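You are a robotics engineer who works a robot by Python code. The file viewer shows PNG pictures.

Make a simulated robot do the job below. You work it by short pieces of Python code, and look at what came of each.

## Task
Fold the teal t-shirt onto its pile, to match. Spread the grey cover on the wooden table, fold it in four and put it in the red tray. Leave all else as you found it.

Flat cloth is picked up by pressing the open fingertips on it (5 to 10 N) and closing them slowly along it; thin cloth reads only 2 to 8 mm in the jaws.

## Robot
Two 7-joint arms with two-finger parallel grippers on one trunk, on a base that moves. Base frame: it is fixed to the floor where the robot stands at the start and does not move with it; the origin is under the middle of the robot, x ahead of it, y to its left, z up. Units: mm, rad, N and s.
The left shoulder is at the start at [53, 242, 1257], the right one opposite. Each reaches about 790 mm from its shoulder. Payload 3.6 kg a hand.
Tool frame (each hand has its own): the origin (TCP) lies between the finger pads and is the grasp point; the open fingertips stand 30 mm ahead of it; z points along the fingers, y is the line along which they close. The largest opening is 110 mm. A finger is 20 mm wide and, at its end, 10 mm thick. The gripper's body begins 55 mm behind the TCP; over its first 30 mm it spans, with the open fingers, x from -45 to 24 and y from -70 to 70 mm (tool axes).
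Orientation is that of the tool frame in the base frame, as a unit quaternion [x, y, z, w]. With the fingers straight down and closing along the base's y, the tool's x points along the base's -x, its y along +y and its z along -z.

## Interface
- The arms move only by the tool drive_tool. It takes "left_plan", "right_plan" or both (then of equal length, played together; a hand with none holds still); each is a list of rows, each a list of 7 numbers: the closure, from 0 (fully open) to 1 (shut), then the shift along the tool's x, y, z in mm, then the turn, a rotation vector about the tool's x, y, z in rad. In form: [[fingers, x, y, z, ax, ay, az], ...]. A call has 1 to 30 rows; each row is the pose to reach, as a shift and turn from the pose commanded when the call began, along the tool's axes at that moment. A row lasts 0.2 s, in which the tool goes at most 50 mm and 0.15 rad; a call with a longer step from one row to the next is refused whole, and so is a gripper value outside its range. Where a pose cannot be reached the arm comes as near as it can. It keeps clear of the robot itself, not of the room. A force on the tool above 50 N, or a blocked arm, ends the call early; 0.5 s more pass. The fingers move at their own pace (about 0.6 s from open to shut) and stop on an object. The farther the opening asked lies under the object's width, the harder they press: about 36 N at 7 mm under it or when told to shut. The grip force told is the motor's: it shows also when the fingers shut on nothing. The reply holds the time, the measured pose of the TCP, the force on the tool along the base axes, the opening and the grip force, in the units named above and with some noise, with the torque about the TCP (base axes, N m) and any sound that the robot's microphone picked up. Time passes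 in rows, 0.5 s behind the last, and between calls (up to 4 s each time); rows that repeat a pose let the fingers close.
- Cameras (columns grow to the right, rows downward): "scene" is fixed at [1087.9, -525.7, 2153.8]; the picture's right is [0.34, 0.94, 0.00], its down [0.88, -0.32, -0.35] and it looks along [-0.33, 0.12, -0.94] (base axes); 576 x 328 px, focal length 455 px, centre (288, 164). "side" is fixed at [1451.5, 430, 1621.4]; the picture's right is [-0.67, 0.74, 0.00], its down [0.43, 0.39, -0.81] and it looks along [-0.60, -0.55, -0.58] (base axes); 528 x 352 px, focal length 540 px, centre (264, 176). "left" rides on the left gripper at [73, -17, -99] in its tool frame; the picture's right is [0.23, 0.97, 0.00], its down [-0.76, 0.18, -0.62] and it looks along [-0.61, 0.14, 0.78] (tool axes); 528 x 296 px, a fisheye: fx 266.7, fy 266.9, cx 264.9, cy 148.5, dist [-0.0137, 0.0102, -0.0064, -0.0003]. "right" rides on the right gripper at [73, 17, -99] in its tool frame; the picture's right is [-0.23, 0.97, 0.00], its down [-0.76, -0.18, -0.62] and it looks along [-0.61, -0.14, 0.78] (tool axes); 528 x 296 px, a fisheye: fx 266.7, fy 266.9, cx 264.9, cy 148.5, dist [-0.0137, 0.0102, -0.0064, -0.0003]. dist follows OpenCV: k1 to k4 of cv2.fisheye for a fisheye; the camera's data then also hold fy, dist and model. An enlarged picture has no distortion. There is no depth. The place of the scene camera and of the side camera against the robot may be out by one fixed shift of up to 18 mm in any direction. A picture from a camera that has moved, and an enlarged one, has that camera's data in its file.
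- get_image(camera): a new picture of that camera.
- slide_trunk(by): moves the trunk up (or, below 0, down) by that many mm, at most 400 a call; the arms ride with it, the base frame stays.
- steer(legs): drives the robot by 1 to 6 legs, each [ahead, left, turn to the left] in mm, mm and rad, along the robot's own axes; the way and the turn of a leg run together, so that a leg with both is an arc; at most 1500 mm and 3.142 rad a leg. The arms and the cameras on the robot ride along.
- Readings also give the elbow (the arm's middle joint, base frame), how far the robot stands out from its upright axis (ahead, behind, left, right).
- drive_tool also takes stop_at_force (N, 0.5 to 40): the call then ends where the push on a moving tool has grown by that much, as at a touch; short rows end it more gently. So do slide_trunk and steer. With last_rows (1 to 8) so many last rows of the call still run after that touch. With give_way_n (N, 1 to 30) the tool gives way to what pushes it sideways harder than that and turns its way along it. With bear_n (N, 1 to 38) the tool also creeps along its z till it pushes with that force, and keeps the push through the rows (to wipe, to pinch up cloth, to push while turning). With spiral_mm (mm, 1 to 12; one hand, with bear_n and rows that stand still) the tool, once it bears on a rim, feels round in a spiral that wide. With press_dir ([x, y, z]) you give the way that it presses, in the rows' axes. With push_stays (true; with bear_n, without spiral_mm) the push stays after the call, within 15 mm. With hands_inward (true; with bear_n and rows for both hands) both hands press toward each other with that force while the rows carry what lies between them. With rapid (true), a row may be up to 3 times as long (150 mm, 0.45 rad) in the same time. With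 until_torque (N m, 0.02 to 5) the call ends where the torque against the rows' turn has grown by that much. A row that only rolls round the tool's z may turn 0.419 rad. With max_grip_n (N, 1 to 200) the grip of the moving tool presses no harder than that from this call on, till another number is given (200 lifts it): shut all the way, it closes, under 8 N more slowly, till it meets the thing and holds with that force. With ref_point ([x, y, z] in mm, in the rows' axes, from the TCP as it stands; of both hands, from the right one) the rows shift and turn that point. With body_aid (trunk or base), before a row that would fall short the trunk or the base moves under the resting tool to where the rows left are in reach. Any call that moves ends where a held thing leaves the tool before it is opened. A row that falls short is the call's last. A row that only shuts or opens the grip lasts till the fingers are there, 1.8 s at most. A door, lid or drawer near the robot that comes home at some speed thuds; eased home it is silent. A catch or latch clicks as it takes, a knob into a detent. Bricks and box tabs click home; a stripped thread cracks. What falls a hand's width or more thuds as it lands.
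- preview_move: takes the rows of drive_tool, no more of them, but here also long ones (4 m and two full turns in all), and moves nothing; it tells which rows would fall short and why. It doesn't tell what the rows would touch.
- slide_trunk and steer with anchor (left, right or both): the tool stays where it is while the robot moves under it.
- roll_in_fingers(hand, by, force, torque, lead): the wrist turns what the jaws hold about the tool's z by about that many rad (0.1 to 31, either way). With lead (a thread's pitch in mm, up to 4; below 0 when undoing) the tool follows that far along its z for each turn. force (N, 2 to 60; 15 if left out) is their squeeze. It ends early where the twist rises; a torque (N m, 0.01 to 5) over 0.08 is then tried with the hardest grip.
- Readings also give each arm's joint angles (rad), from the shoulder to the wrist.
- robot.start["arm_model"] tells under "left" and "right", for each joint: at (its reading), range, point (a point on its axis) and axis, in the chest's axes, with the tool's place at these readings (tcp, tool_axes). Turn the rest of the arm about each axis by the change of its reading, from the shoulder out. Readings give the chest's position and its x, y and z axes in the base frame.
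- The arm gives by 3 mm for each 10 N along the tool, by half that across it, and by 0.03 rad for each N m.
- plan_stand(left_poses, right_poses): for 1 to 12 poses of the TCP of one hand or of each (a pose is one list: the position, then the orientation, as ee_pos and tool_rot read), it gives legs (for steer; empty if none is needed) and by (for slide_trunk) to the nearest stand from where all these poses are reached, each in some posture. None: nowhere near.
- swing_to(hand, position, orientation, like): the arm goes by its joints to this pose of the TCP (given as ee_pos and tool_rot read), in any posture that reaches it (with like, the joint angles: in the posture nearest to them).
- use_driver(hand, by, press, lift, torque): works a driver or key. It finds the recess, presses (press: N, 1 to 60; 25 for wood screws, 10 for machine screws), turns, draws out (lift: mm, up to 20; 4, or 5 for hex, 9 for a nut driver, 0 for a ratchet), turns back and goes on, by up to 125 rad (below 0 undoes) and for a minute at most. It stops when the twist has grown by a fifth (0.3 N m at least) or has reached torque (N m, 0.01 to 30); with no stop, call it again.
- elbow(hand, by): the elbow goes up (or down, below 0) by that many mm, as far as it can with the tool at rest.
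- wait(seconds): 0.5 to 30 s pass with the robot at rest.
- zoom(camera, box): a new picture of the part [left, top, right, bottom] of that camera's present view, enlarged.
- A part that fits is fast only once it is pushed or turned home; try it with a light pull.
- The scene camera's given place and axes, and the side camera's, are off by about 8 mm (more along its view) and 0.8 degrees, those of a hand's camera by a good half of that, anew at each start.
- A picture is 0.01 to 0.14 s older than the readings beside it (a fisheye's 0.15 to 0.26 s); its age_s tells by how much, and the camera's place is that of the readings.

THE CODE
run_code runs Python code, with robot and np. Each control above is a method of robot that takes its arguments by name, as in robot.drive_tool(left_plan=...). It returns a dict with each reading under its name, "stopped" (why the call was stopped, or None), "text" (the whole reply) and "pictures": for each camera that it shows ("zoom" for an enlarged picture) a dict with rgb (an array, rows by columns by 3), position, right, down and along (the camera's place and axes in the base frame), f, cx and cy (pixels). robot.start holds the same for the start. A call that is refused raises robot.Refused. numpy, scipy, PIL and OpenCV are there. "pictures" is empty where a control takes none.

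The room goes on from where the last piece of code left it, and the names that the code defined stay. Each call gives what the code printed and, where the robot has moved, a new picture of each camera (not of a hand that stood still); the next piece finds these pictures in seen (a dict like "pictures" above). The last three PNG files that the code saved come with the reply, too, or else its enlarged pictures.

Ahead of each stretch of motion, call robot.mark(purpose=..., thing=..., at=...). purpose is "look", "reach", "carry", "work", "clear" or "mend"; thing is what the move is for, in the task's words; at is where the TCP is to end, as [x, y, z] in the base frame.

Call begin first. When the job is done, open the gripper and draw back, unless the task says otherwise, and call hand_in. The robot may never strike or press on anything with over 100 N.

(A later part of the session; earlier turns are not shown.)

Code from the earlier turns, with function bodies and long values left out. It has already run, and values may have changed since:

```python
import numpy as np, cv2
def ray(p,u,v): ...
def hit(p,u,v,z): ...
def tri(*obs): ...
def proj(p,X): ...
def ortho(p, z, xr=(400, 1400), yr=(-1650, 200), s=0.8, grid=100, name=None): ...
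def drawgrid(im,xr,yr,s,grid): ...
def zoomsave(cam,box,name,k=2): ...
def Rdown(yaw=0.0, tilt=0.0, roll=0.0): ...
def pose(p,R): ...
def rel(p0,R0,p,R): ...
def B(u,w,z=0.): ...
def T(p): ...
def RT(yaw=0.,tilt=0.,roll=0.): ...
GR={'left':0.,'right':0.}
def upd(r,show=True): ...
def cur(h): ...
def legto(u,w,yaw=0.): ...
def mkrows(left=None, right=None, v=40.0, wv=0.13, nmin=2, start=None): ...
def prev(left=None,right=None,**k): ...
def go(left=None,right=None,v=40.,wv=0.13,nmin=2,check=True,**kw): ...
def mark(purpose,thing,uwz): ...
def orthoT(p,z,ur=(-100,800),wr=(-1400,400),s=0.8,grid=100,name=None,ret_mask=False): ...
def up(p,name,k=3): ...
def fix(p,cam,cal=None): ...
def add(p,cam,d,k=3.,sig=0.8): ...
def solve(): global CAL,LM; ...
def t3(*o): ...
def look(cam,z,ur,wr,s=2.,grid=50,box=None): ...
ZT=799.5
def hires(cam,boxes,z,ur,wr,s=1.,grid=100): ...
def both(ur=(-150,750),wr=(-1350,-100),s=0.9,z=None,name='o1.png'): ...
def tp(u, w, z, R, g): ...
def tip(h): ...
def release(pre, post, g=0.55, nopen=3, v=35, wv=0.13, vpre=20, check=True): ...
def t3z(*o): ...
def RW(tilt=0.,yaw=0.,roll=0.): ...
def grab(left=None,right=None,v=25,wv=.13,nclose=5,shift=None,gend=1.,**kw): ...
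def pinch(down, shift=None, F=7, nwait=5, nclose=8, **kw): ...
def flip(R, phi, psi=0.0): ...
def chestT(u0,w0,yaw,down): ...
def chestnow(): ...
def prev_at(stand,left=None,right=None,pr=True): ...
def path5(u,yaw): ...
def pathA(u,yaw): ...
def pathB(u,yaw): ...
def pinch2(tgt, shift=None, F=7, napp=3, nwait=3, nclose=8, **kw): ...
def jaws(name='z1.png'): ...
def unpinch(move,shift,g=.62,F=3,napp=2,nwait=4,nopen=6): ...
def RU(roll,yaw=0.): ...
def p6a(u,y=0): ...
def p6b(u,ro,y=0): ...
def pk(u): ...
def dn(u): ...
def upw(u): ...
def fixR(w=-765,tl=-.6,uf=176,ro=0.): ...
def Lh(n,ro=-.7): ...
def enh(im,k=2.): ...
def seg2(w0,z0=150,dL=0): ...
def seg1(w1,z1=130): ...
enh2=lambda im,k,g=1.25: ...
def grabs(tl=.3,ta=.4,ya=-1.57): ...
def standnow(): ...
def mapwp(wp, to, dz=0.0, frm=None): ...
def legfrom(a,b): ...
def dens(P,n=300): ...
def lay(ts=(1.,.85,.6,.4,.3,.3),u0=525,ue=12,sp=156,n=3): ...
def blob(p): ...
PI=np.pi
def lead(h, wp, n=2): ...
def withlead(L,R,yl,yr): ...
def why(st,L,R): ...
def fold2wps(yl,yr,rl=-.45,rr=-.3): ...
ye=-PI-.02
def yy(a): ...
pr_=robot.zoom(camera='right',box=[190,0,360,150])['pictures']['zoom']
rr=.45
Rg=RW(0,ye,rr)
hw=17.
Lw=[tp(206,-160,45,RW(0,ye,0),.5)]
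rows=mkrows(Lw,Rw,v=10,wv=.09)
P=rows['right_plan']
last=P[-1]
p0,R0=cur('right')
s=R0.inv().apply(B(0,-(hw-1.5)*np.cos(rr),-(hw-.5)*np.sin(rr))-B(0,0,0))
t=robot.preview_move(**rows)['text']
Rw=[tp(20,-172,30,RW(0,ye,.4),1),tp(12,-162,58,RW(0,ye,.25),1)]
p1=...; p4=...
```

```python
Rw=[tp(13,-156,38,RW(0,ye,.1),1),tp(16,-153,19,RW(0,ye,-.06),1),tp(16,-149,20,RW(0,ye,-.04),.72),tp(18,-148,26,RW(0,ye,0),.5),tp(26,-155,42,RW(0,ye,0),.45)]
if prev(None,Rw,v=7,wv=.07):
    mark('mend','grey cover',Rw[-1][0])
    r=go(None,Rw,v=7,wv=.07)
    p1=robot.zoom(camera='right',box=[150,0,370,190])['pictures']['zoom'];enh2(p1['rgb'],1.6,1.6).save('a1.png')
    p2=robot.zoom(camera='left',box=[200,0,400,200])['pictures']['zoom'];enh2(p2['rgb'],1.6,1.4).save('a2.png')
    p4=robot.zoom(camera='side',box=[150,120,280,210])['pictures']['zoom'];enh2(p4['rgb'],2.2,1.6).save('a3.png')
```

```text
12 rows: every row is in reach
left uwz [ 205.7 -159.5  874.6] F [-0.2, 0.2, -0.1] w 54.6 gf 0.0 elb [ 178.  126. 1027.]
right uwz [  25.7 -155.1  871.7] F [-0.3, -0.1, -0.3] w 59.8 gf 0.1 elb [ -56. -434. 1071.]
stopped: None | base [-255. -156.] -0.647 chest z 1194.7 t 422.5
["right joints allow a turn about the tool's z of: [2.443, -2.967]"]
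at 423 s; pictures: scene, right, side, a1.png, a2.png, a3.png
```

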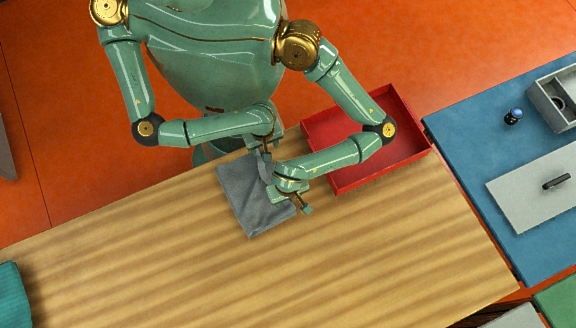

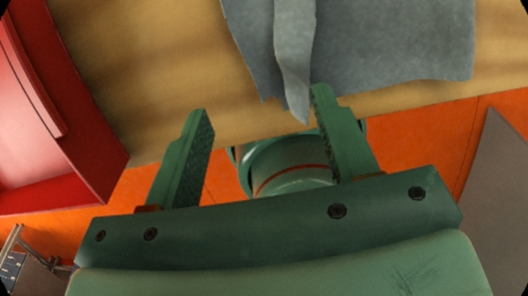

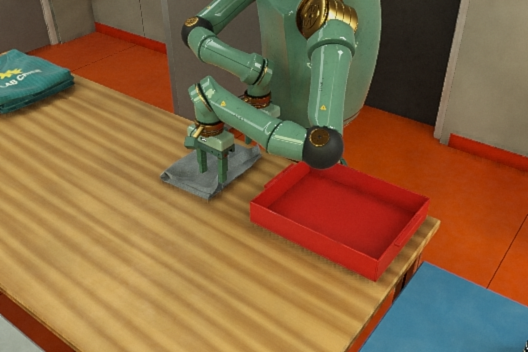

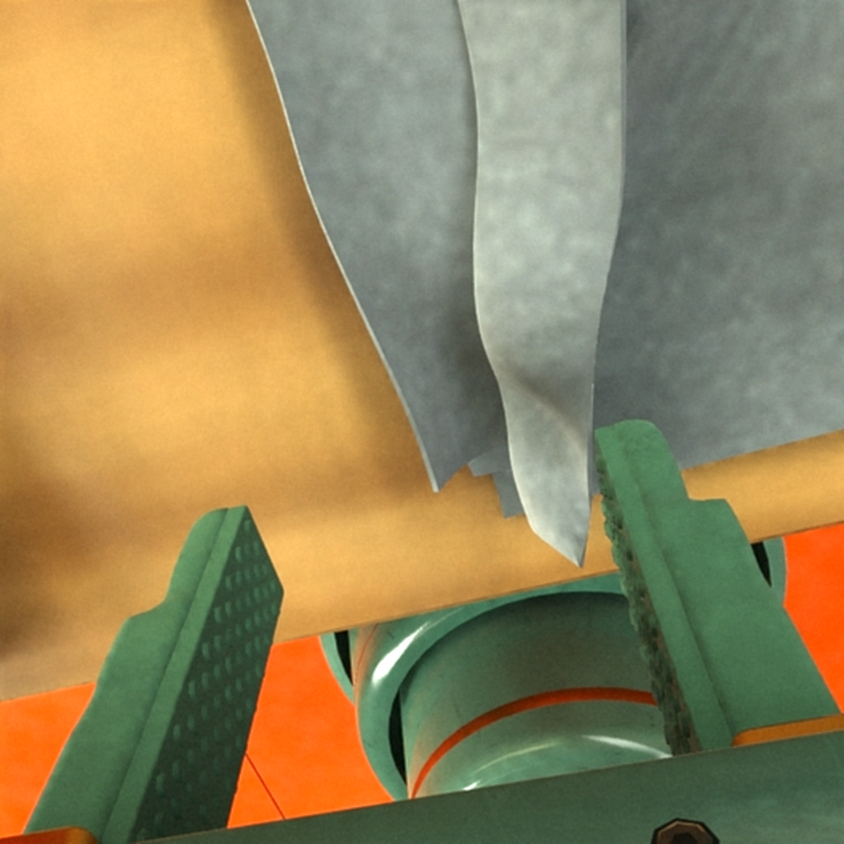

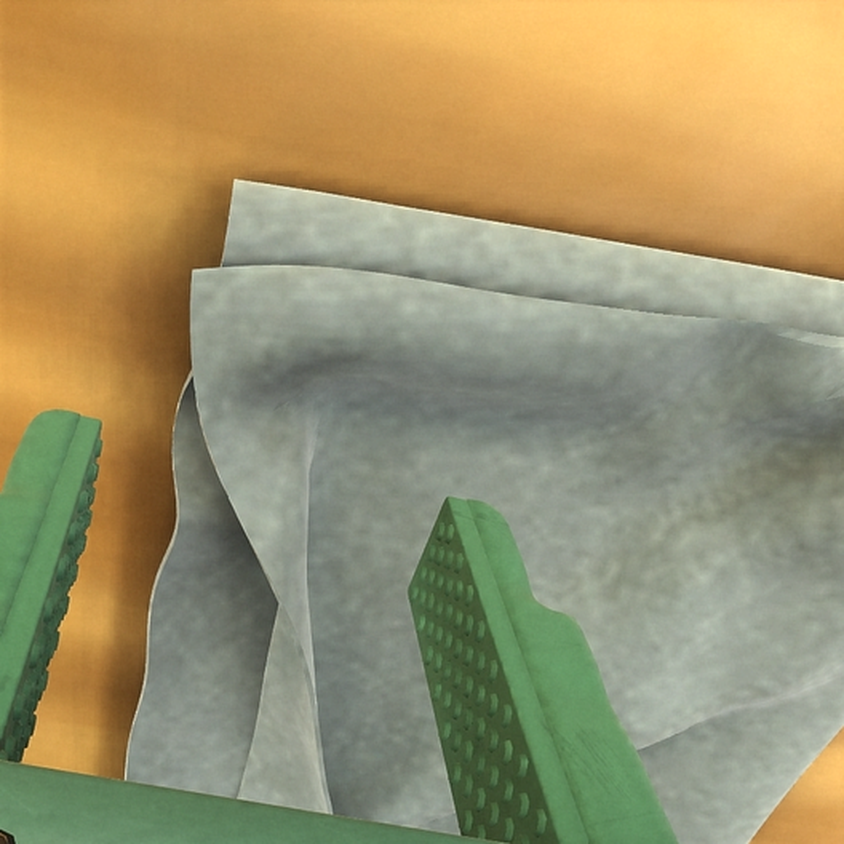

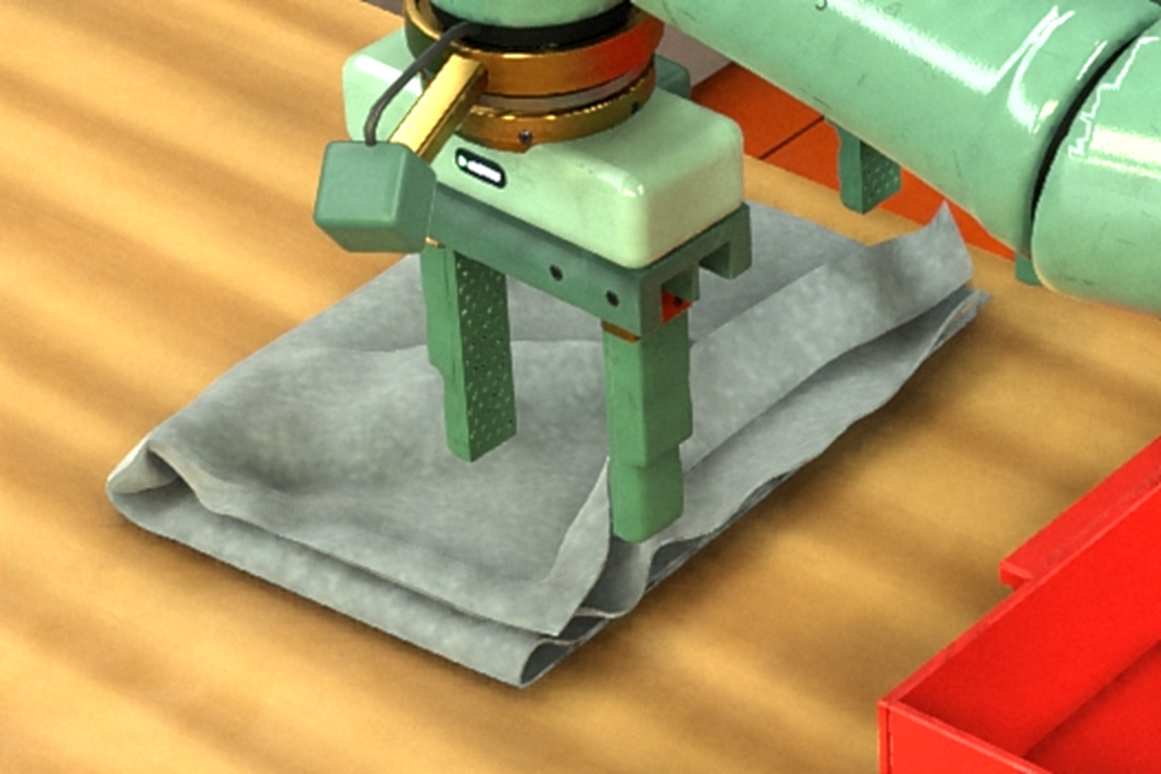

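```python
print('corner',t3z((p1,'right',582,567,1.6),(p4,'side',945,201,2.2)))
print('crease near end',t3z((p1,'right',533,535,1.6),(p4,'side',972,275,2.2)))
print('3rd corner',t3z((p1,'right',436,490,1.6),(p4,'side',990,296,2.2)))
print('top loop end',t3z((p2,'left',191,270,1.6),(p4,'side',558,635,2.2)))
print('low loop end',t3z((p2,'left',235,180,1.6),(p4,'side',521,675,2.2)))
ur=(-30,275);wr=(-350,-110)
b=orthoT(fix(robot.get_image(camera='left')['pictures']['left'],'left'),ZT+7,ur,wr,2.6,20)
c=orthoT(fix(robot.get_image(camera='right')['pictures']['right'],'right'),ZT+7,ur,wr,2.6,20)
e,pe=look('scene',ZT+7,ur,wr,2.6,20,[205,140,315,250])
enh2(np.hstack([b,c,e]),1,1.45).save('a1.png');enh2(pe['rgb'],2.2,1.5).save('a2.png')
```

```text
corner (array([   1., -182.,   29.]), [0.2, 0.2])
crease near end (array([  -4., -174.,    2.]), [1.9, 1.9])
3rd corner (array([  14., -155.,   10.]), [0.6, 0.6])
top loop end (array([ 233., -142.,   14.]), [1.2, 1.2])
low loop end (array([ 245., -146.,    5.]), [0.6, 0.6])
at 423 s; pictures: a1.png, a2.png
```

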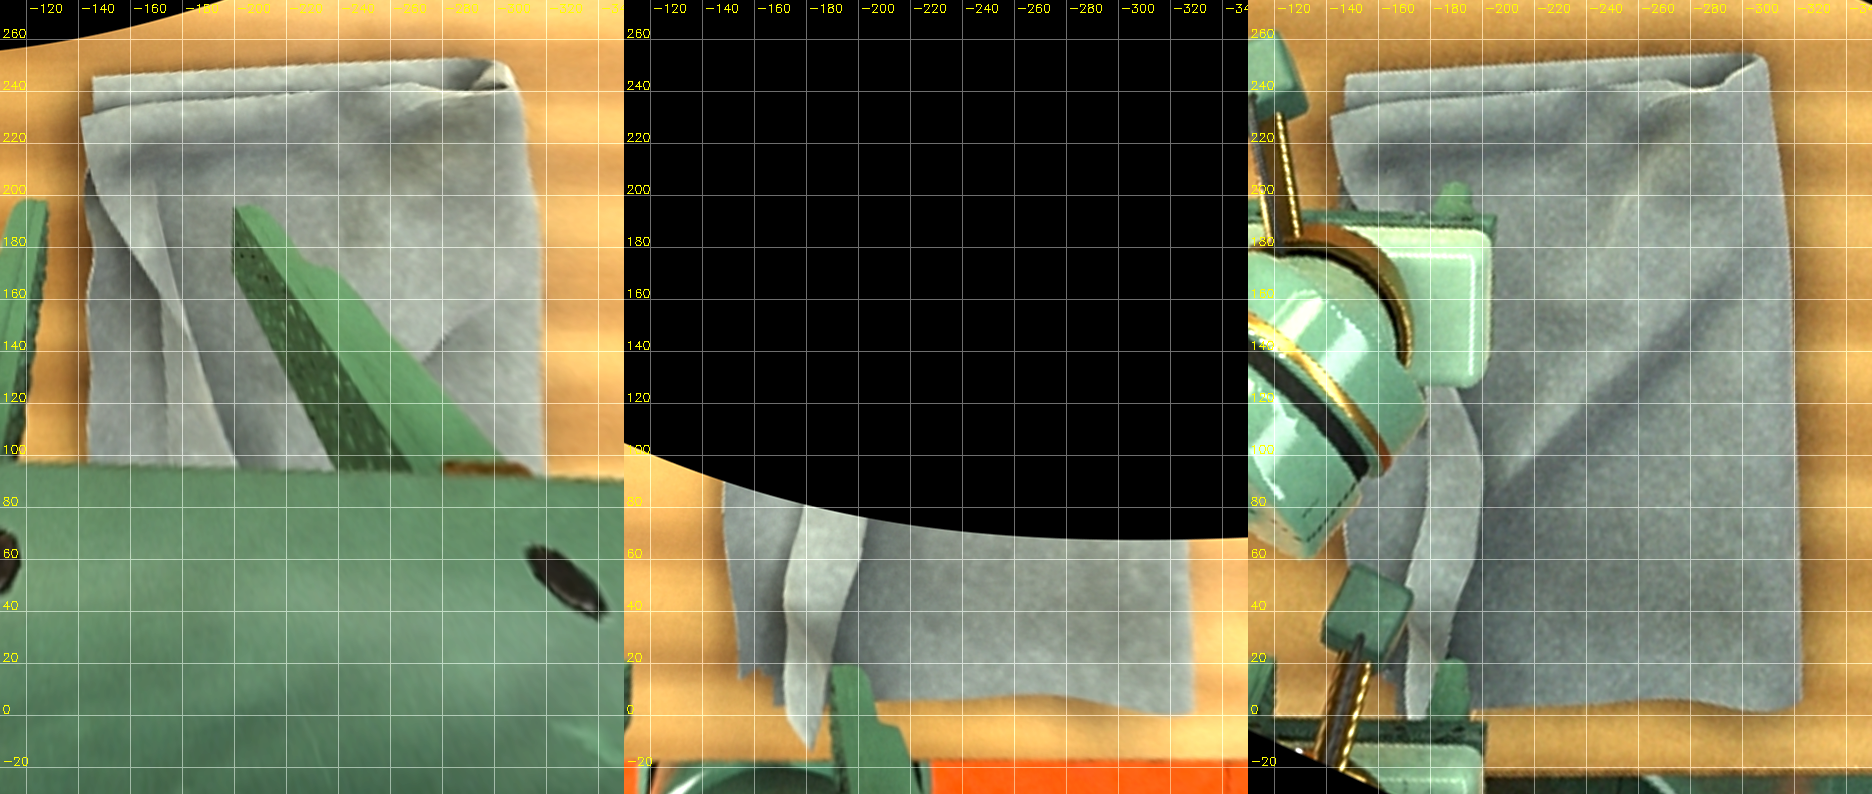

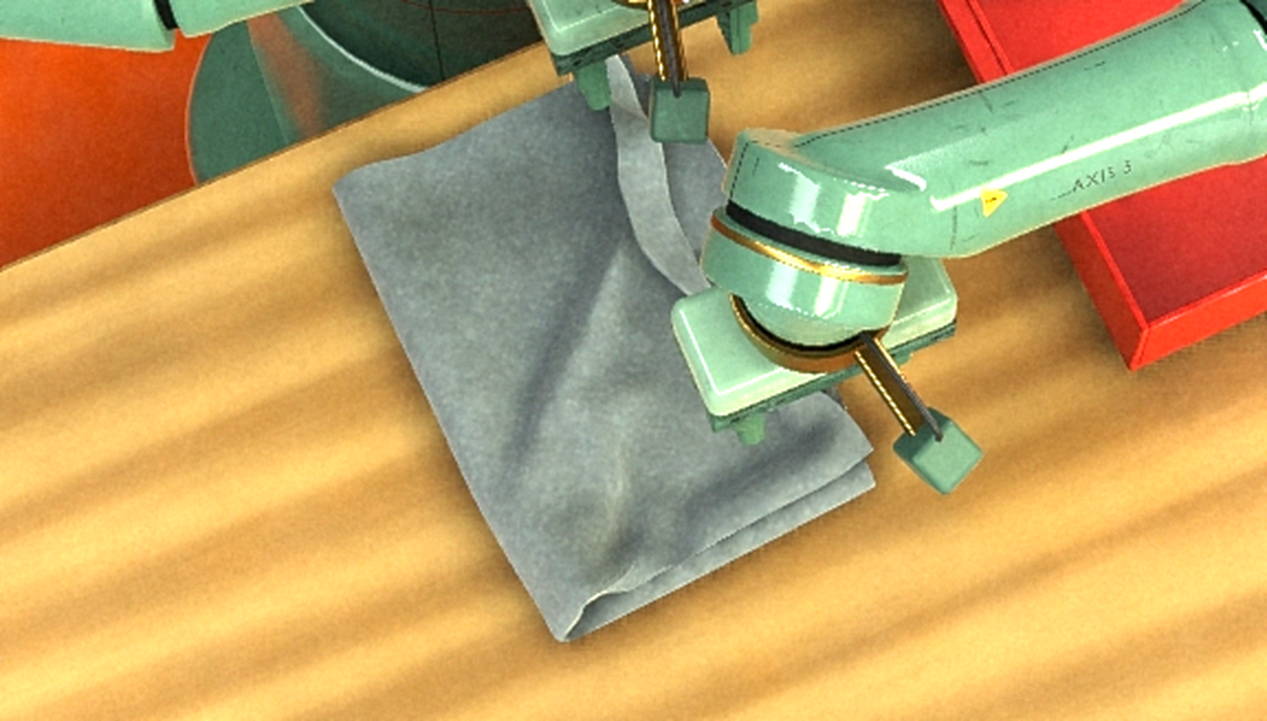

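```python
Rs=RW(0,ye,.04)
Lw=[tp(210,-195,38,RW(0,ye,0),.42),tp(212,-213,14,RW(0,ye,0),.4)]
Rw=[tp(45,-176,42,RW(0,ye,.02),.45),tp(58,-178,36,Rs,.45)]
Rsw=[tp(60,-177,13,Rs,.45),tp(60,-158,12,Rs,.45),tp(60,-140,9,Rs,.48),tp(60,-135,7,Rs,.5)]
Lh=[tp(212,-213,3,RW(0,ye,0),.4)]*4
if prev(Lw+Lh,Rw+Rsw,v=15):
    mark('mend','grey cover',Rsw[-1][0])
    r=go(Lw,Rw,v=15)
    if not r['stopped']:
        r=upd(robot.drive_tool(left_plan=[[.4,0,0,2,0,0,0],[.4,0,0,4,0,0,0],[.4,0,0,5,0,0,0],[.4,0,0,5,0,0,0],[.4,0,0,5,0,0,0]],bear_n=4,push_stays=True))
        print(tip('left'),tip('right'))
        p1=robot.zoom(camera='right',box=[150,0,370,190])['pictures']['zoom'];enh2(p1['rgb'],1.6,1.6).save('a1.png')
        p4=robot.zoom(camera='side',box=[150,120,280,210])['pictures']['zoom'];enh2(p4['rgb'],2.2,1.6).save('a3.png')
```

```text
10 rows: right hand would fall short: row 10 (row 10: joint 2, 5 at its end (1 is at the shoulder); short by 4.0 mm and 0.0 rad; no clear posture reaches the last pose from here; it does with the base 0.0 mm ahead and 100.0 to the left; it does with the tool turned by [0.262, 0.017, 0.0] rad about the base axes; with body_aid the robot looks for a place from which the rows are in reach)
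at 423 s; pictures: scene, side
```

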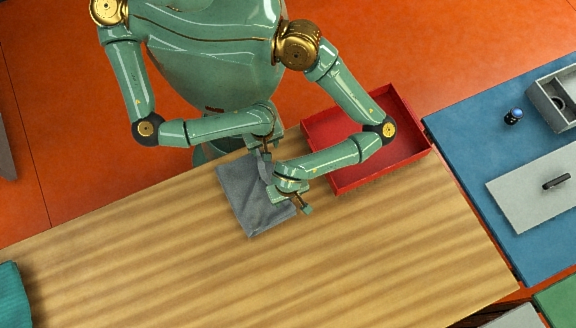

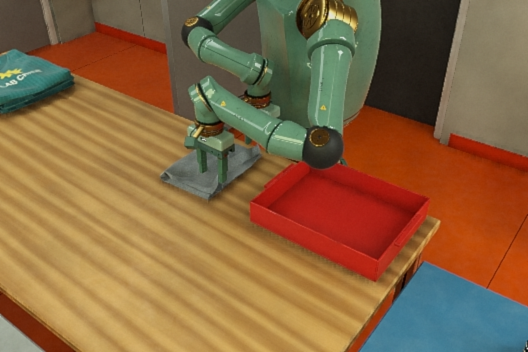

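```python
def fw(u,wi,zi,op,roll=.12,yaw=None):
    # the inner tip corner of the -w finger at (u,wi,zi)
    return tp(u,wi+op/2*np.cos(roll),zi+op/2*np.sin(roll),RW(0,ye if yaw is None else yaw,roll),1-op/110)
Rw=[fw(45,-204,40,60,.05),fw(60,-208,30,60)]
Rsw=[fw(60,-207,12,60),fw(60,-188,12,56),fw(60,-170,9,46),fw(60,-158,6,38)]
if prev(Lw+Lh,Rw+Rsw,v=15):
    mark('mend','grey cover',Rsw[-1][0])
    r=go(Lw,Rw,v=15)
    if not r['stopped']:
        r=upd(robot.drive_tool(left_plan=[[.4,0,0,2,0,0,0],[.4,0,0,4,0,0,0],[.4,0,0,5,0,0,0],[.4,0,0,5,0,0,0],[.4,0,0,5,0,0,0]],bear_n=4,push_stays=True))
        print(tip('left'),tip('right'))
        p1=robot.zoom(camera='right',box=[150,0,370,190])['pictures']['zoom'];enh2(p1['rgb'],1.6,1.6).save('a1.png')
        p4=robot.zoom(camera='side',box=[150,120,280,210])['pictures']['zoom'];enh2(p4['rgb'],2.2,1.6).save('a3.png')
```

```text
10 rows: every row is in reach
left uwz [ 212.3 -213.5  843.4] F [-0.6, 0.1, 0.0] w 66.8 gf 0.0 elb [175.  71. 990.]
right uwz [  59.6 -181.6  862.9] F [-0.2, -0.1, -0.1] w 59.8 gf 0.1 elb [ -68. -464. 1058.]
stopped: None | base [-254. -156.] -0.647 chest z 1194.7 t 424.2
["left joints allow a turn about the tool's z of: [2.269, -3.84]", "right joints allow a turn about the tool's z of: [2.443, -4.014]"]
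left uwz [ 212.2 -213.4  832.4] F [-0.5, 0.4, 1.2] w 65.7 gf 0.1 elb [170.  70. 985.]
right uwz [  60.  -181.6  862.5] F [-0.2, -0.1, 0.0] w 59.8 gf 0.1 elb [ -68. -464. 1057.]
stopped: None | base [-254. -156.] -0.647 chest z 1194.7 t 425.5
['left_mean force: [-0.19, 0.23, 0.47]', 'left_still pressing with: 4', 'right_mean force: [-0.25, -0.02, -0.07]', "left joints allow a turn about the tool's z of: [2.094, -3.84]"]
[ 212.2 -213.3    2.9] [  60.  -178.1   33.2]
at 426 s; pictures: scene, right, left, side, a1.png, a3.png
```

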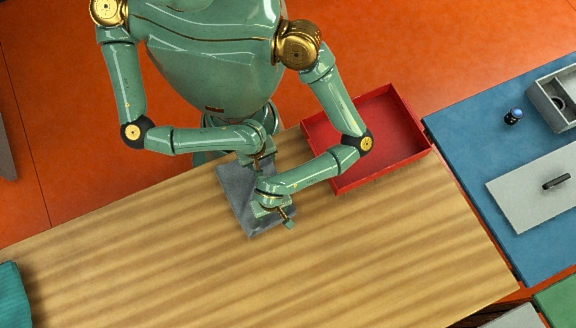

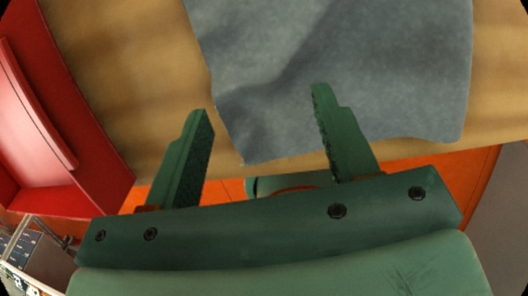

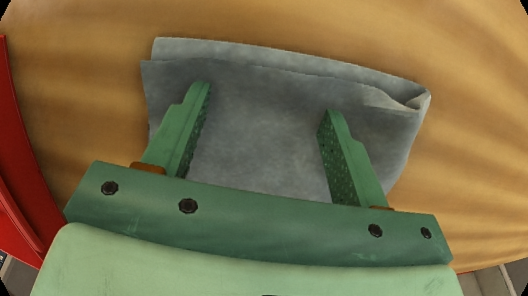

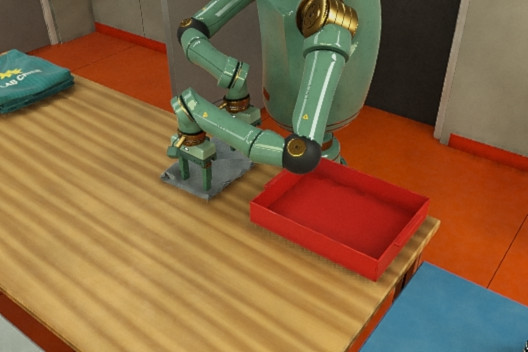

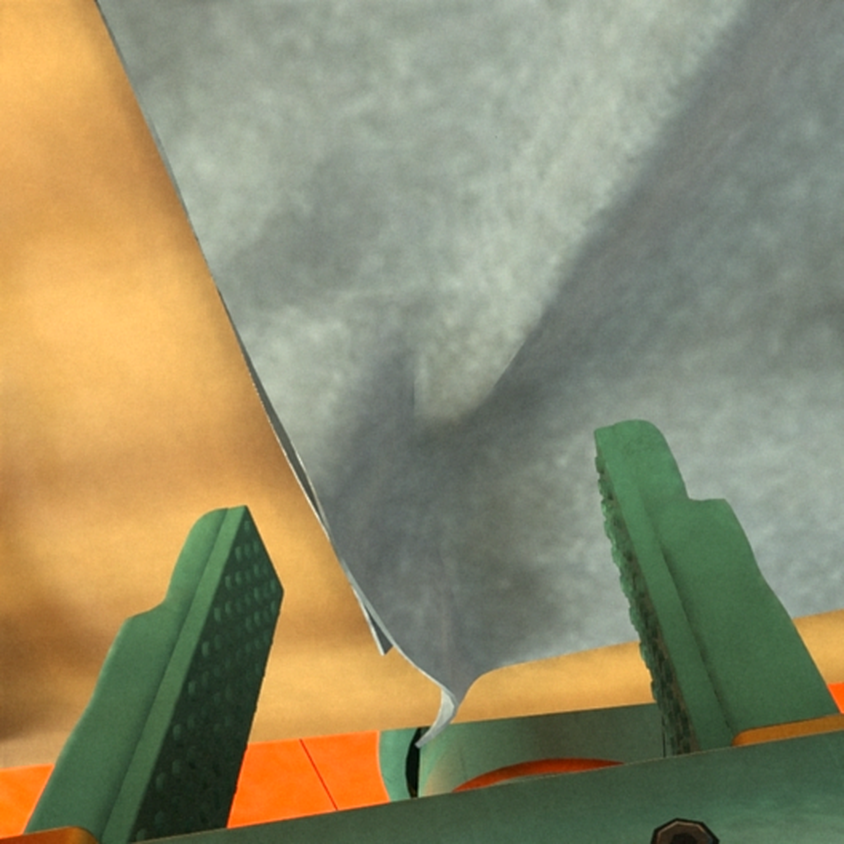

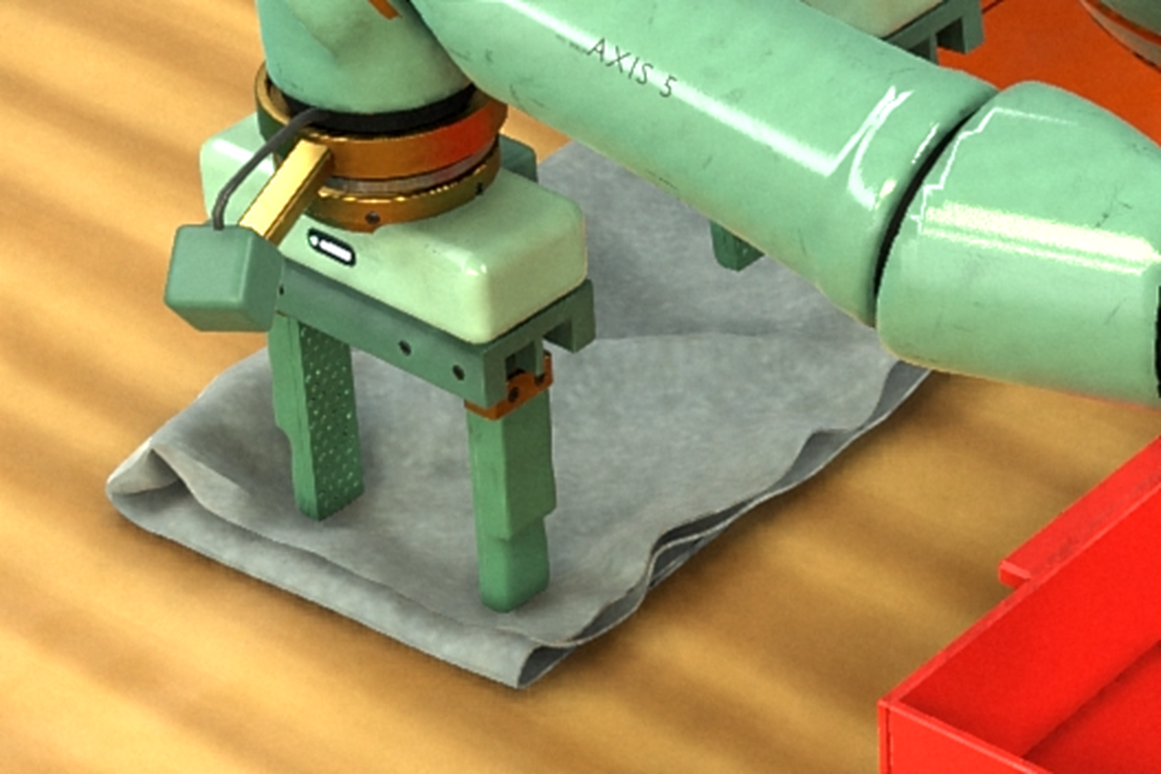

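```python
y3=-PI+.07
R3=RW(0,y3,0)
g3=1-58/110
Lw=[tp(210,-211,16,RW(0,ye,0),.4),tp(195,-189,28,R3,g3)]
Rw=[tp(52,-184,33,RW(0,ye,.08),.45),tp(36,-200,28,R3,g3)]
if prev(Lw,Rw,v=12):
    mark('reach','grey cover',tp(36,-200,2,R3,1)[0])
    r=go(Lw,Rw,v=12)
    ur=(-30,275);wr=(-350,-110)
    b=orthoT(fix(robot.get_image(camera='left')['pictures']['left'],'left'),ZT+4,ur,wr,2.6,20)
    c=orthoT(fix(robot.get_image(camera='right')['pictures']['right'],'right'),ZT+4,ur,wr,2.6,20)
    e,pe=look('side',ZT+2,ur,wr,2.6,20,[150,120,280,210])
    enh2(np.hstack([b,c,e]),1,1.45).save('a1.png');enh2(pe['rgb'],2.2,1.5).save('a2.png')
    p1=robot.zoom(camera='right',box=[150,0,370,190])['pictures']['zoom'];enh2(p1['rgb'],1.6,1.6).save('a3.png')
```

```text
5 rows: every row is in reach
left uwz [ 194.9 -189.2  856. ] F [0.1, 0.6, 0.0] w 57.8 gf 0.0 elb [ 177.   96. 1005.]
right uwz [  35.7 -199.8  857.6] F [0.1, 0.0, -0.2] w 56.7 gf 0.1 elb [ -63. -471. 1072.]
stopped: None | base [-254. -156.] -0.647 chest z 1194.7 t 427.6
["left joints allow a turn about the tool's z of: [2.443, -3.665]", "right joints allow a turn about the tool's z of: [2.443, -4.014]"]
at 428 s; pictures: scene, right, left, side, a1.png, a2.png, a3.png
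```

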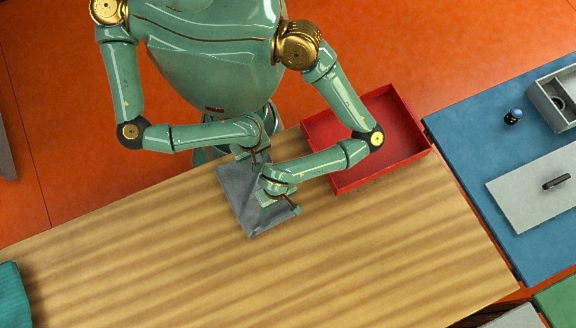

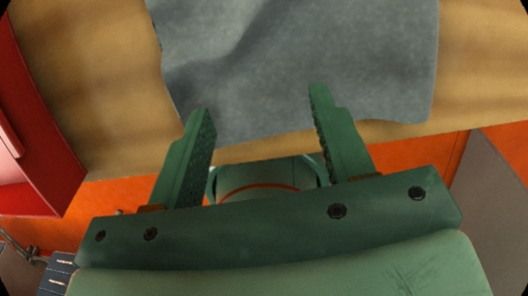

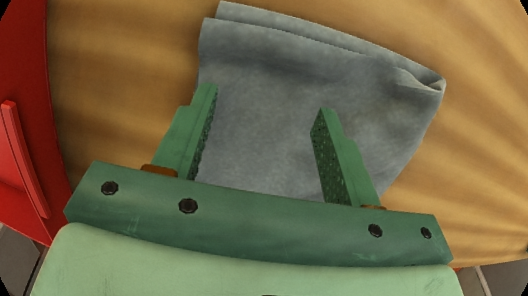

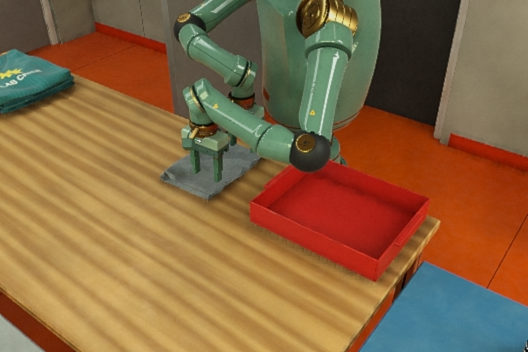

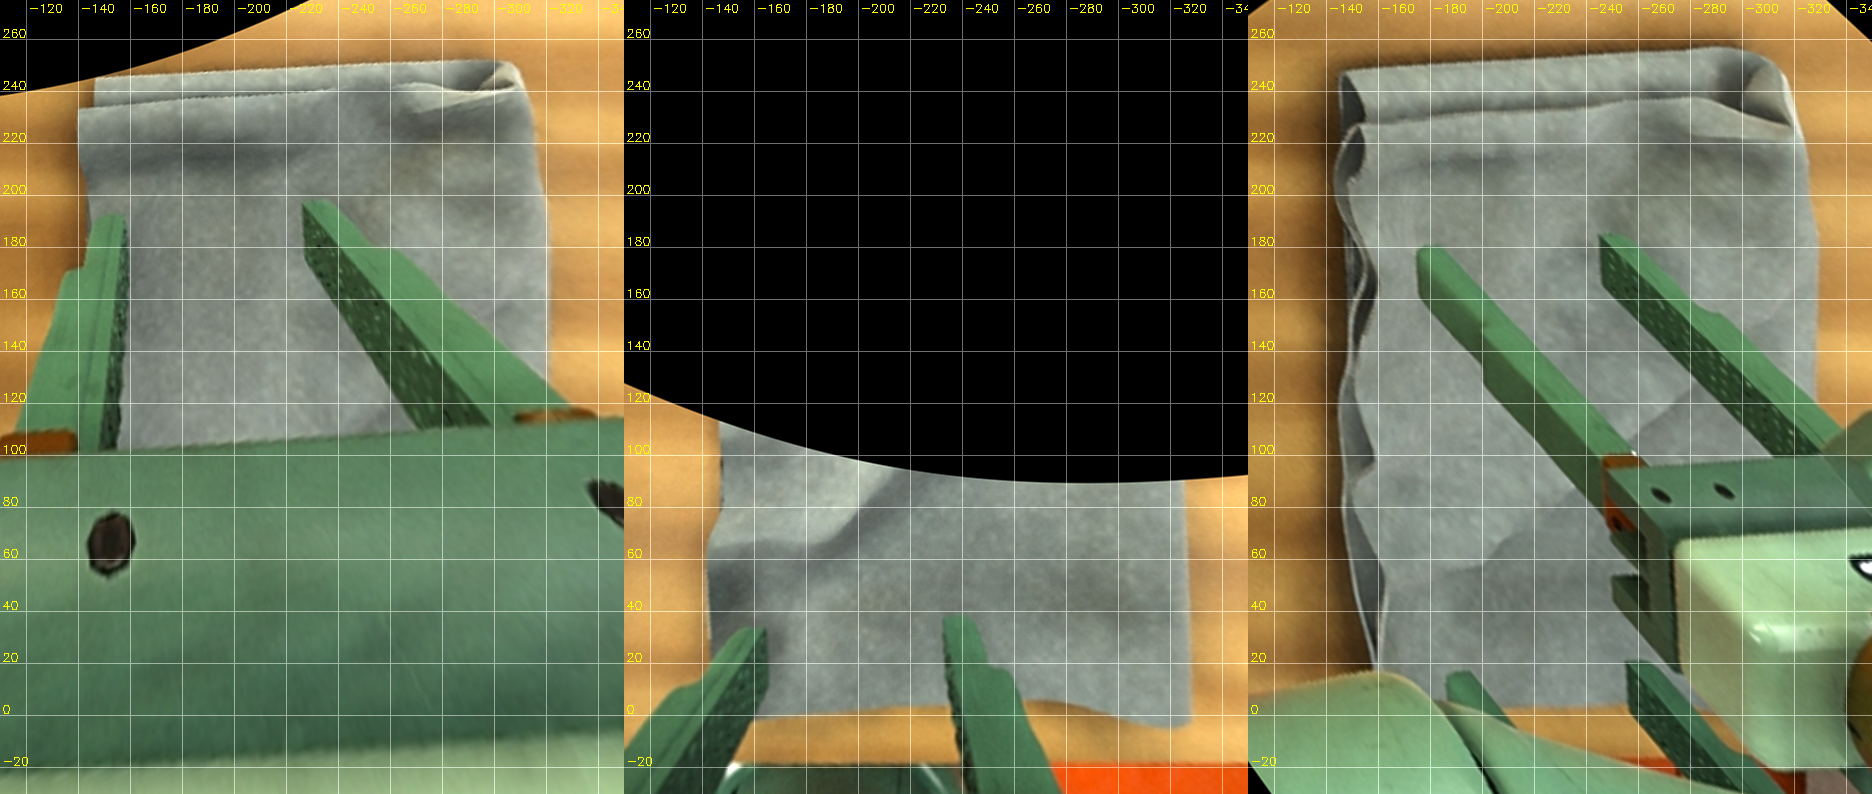

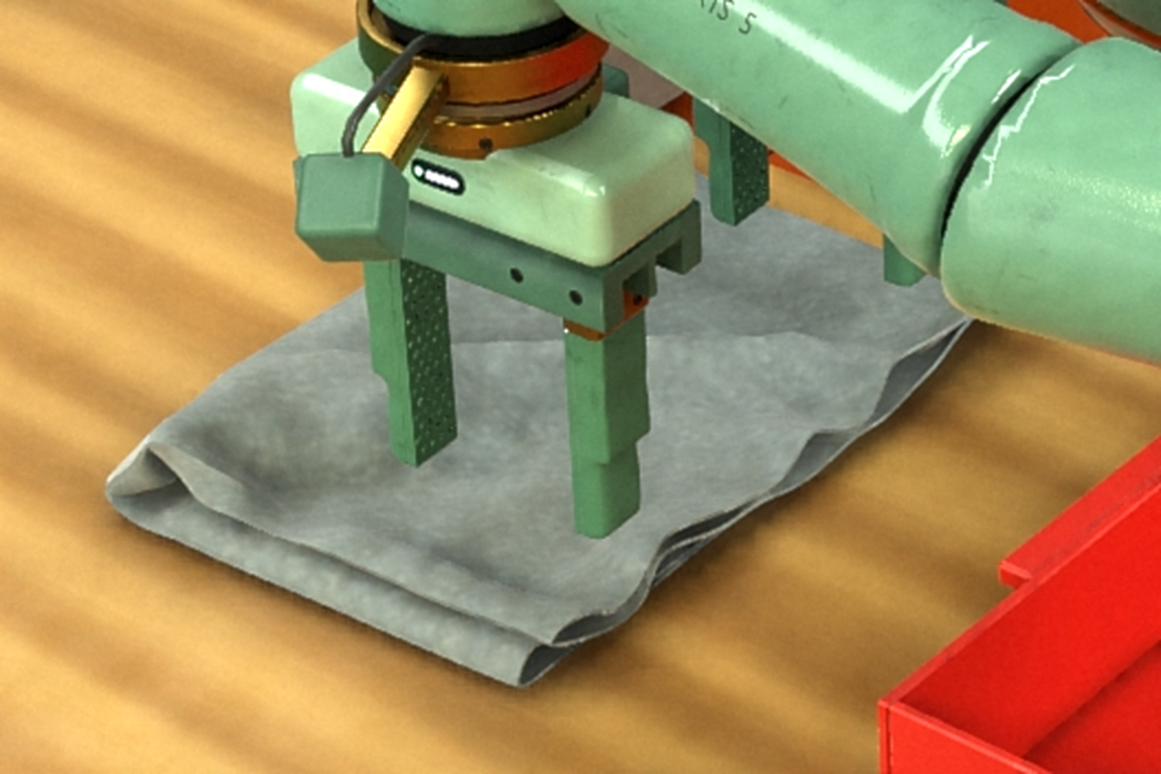

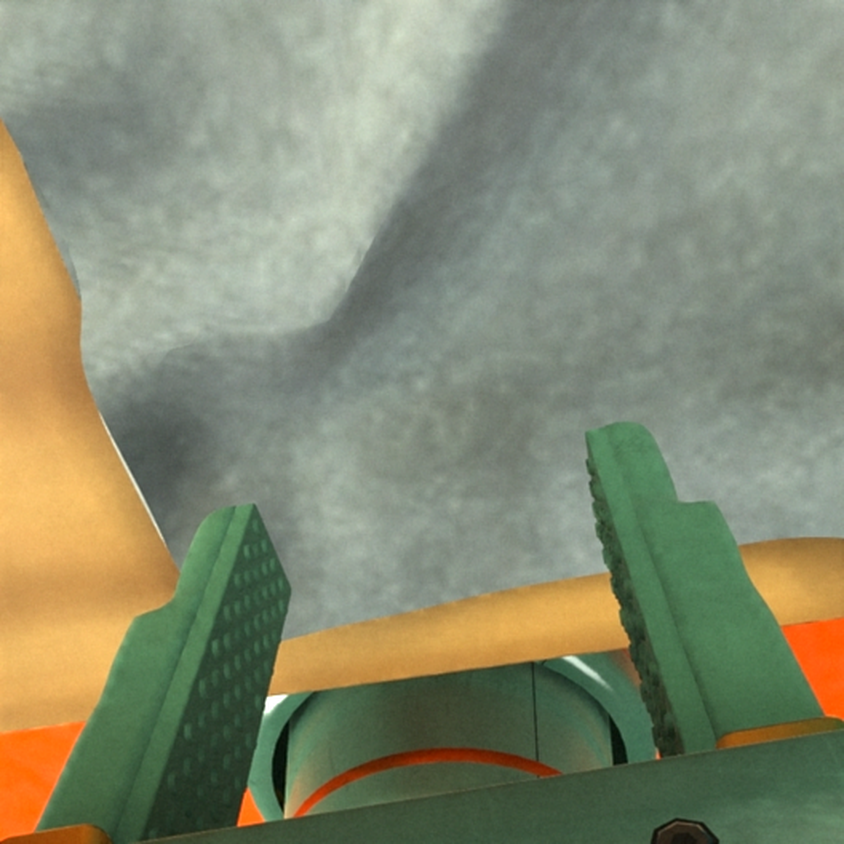

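```python
Lw=[tp(194,-191,10,R3,g3)];Rw=[tp(36,-199,10,R3,g3)]
if prev(Lw,Rw,v=12):
    r=go(Lw,Rw,v=12)
    if not r['stopped']:
        r=pinch2({'left':(194,-191,6),'right':(36,-199,6)},{'left':(1.8,-25,0),'right':(1.8,-25,0)},F=8,napp=2,nwait=3,nclose=13)
        print(tip('left'),tip('right'))
        p1=robot.zoom(camera='right',box=[150,0,370,190])['pictures']['zoom'];enh2(p1['rgb'],1.6,1.6).save('a1.png')
        p2=robot.zoom(camera='left',box=[170,0,370,200])['pictures']['zoom'];enh2(p2['rgb'],1.6,1.4).save('a2.png')
        p4=robot.zoom(camera='side',box=[150,120,280,210])['pictures']['zoom'];enh2(p4['rgb'],2.2,1.6).save('a3.png')
```

```text
3 rows: every row is in reach
left uwz [ 193.7 -190.4  838.5] F [-0.2, 0.2, 0.0] w 57.8 gf 0.1 elb [169.  97. 996.]
right uwz [  36.8 -199.   839.3] F [-0.3, -0.1, 0.0] w 56.7 gf 0.1 elb [ -67. -467. 1063.]
stopped: None | base [-254. -156.] -0.647 chest z 1194.7 t 428.7
["left joints allow a turn about the tool's z of: [2.269, -3.665]", "right joints allow a turn about the tool's z of: [2.443, -4.014]"]
left uwz [ 194.8 -216.1  831.1] F [-2.3, 2.4, 6.8] w 3.4 gf 6.0 elb [172.  70. 986.]
right uwz [  37.4 -222.1  833. ] F [1.0, 2.4, 7.8] w 4.6 gf 36.3 elb [ -74. -488. 1062.]
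stopped: None | base [-255. -156.] -0.647 chest z 1194.9 t 433.0
["left joints allow a turn about the tool's z of: [2.269, -3.665]", "right joints allow a turn about the tool's z of: [2.443, -4.014]"]
[ 194.6 -216.1    1.6] [  37.6 -222.1    3.5]
at 433 s; pictures: scene, right, left, side, a1.png, a2.png, a3.png
```

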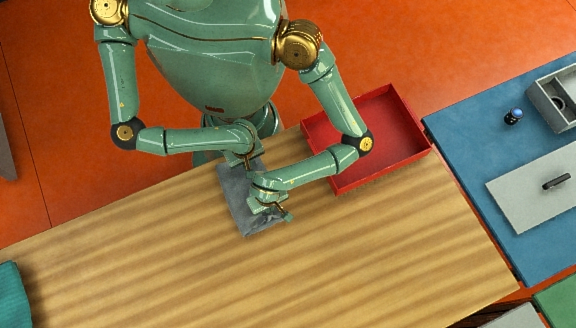

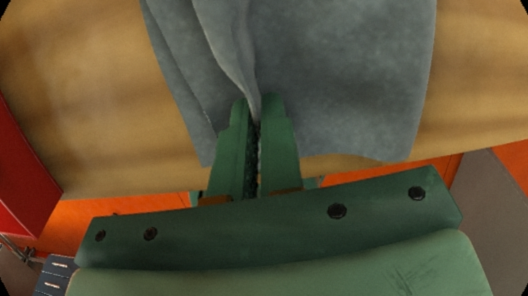

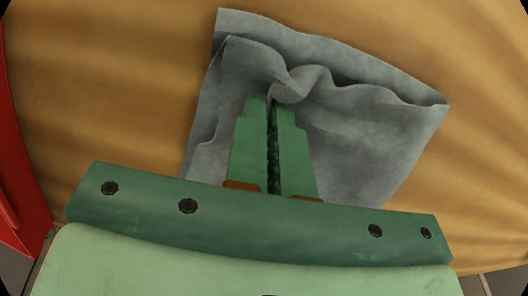

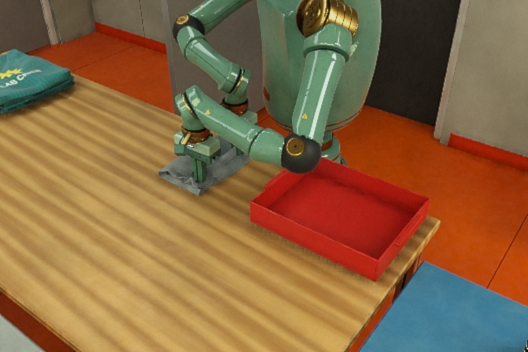

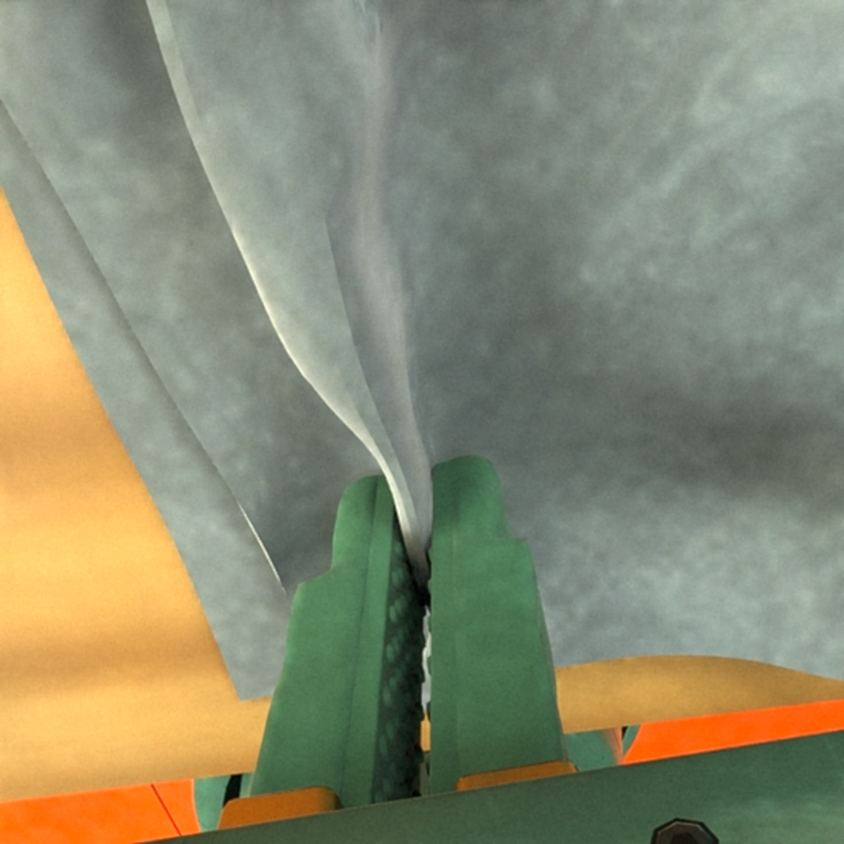

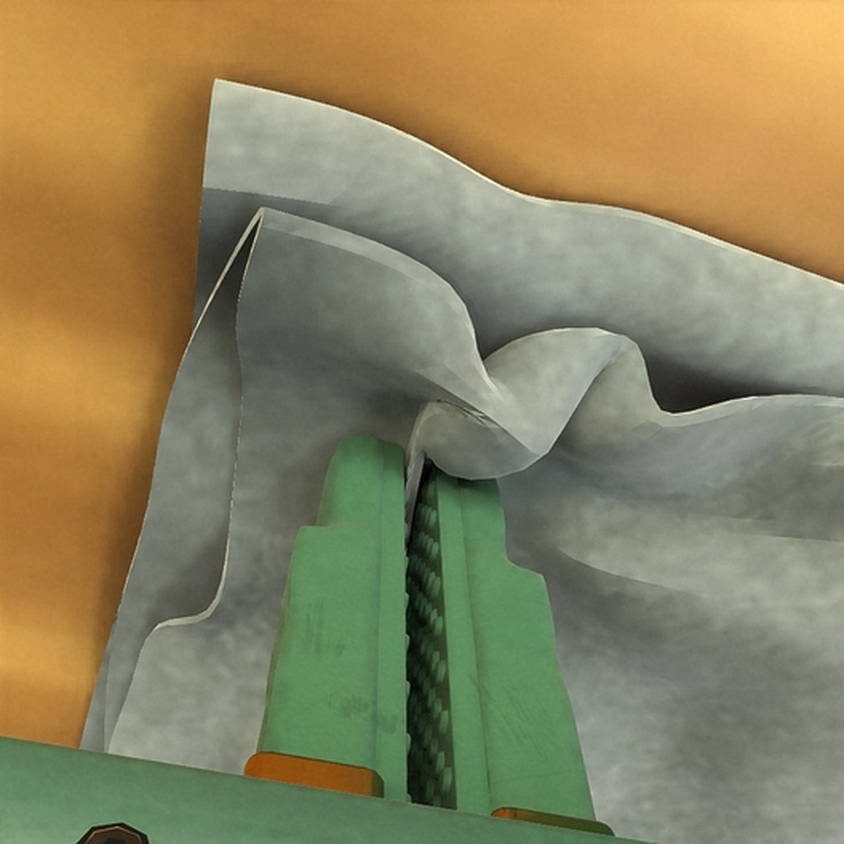

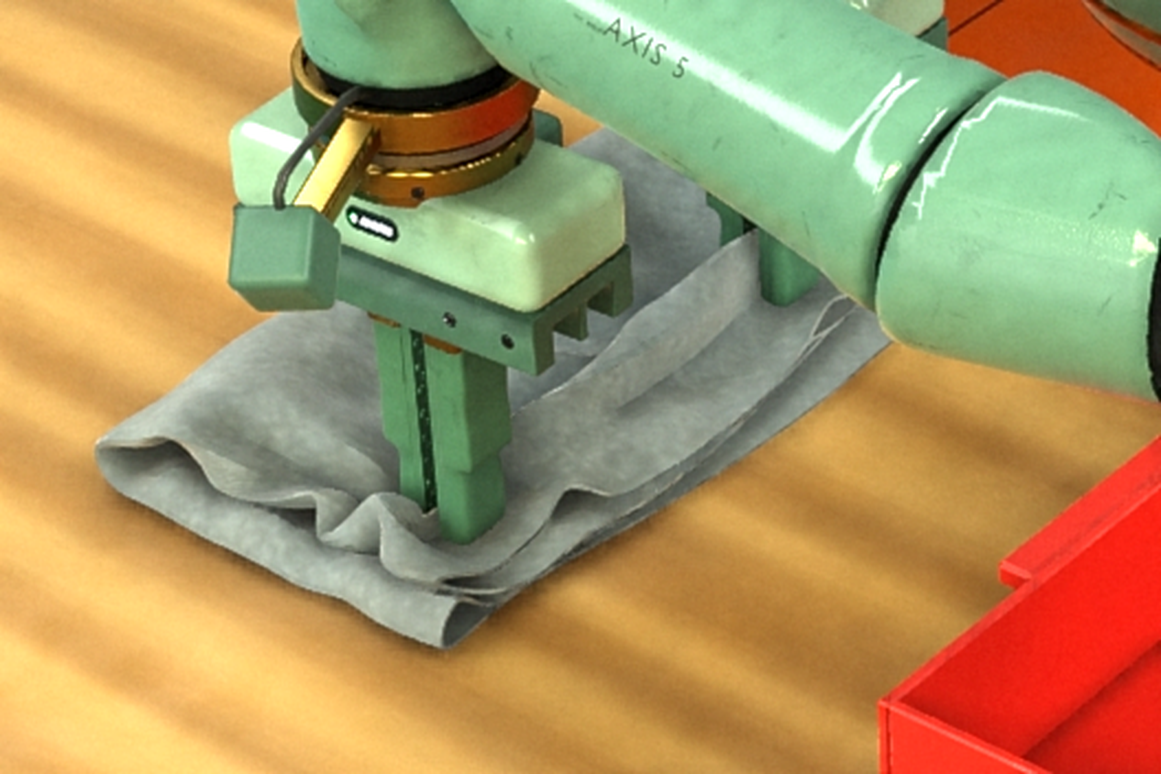

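```python
ur=(-30,275);wr=(-360,-120)
b=orthoT(fix(robot.get_image(camera='left')['pictures']['left'],'left'),ZT+3,ur,wr,2.6,20)
c=orthoT(fix(robot.get_image(camera='right')['pictures']['right'],'right'),ZT+3,ur,wr,2.6,20)
e,pe=look('side',ZT+2,ur,wr,2.6,20,[150,120,280,210])
enh2(np.hstack([b,c,e]),1,1.45).save('a1.png')
p4=robot.zoom(camera='side',box=[180,165,230,200])['pictures']['zoom'];enh2(p4['rgb'],2.2,1.7).save('a2.png')
p4=robot.zoom(camera='side',box=[210,142,260,182])['pictures']['zoom'];enh2(p4['rgb'],2.2,1.7).save('a3.png')
```

```text
at 433 s; pictures: a1.png, a2.png, a3.png
```

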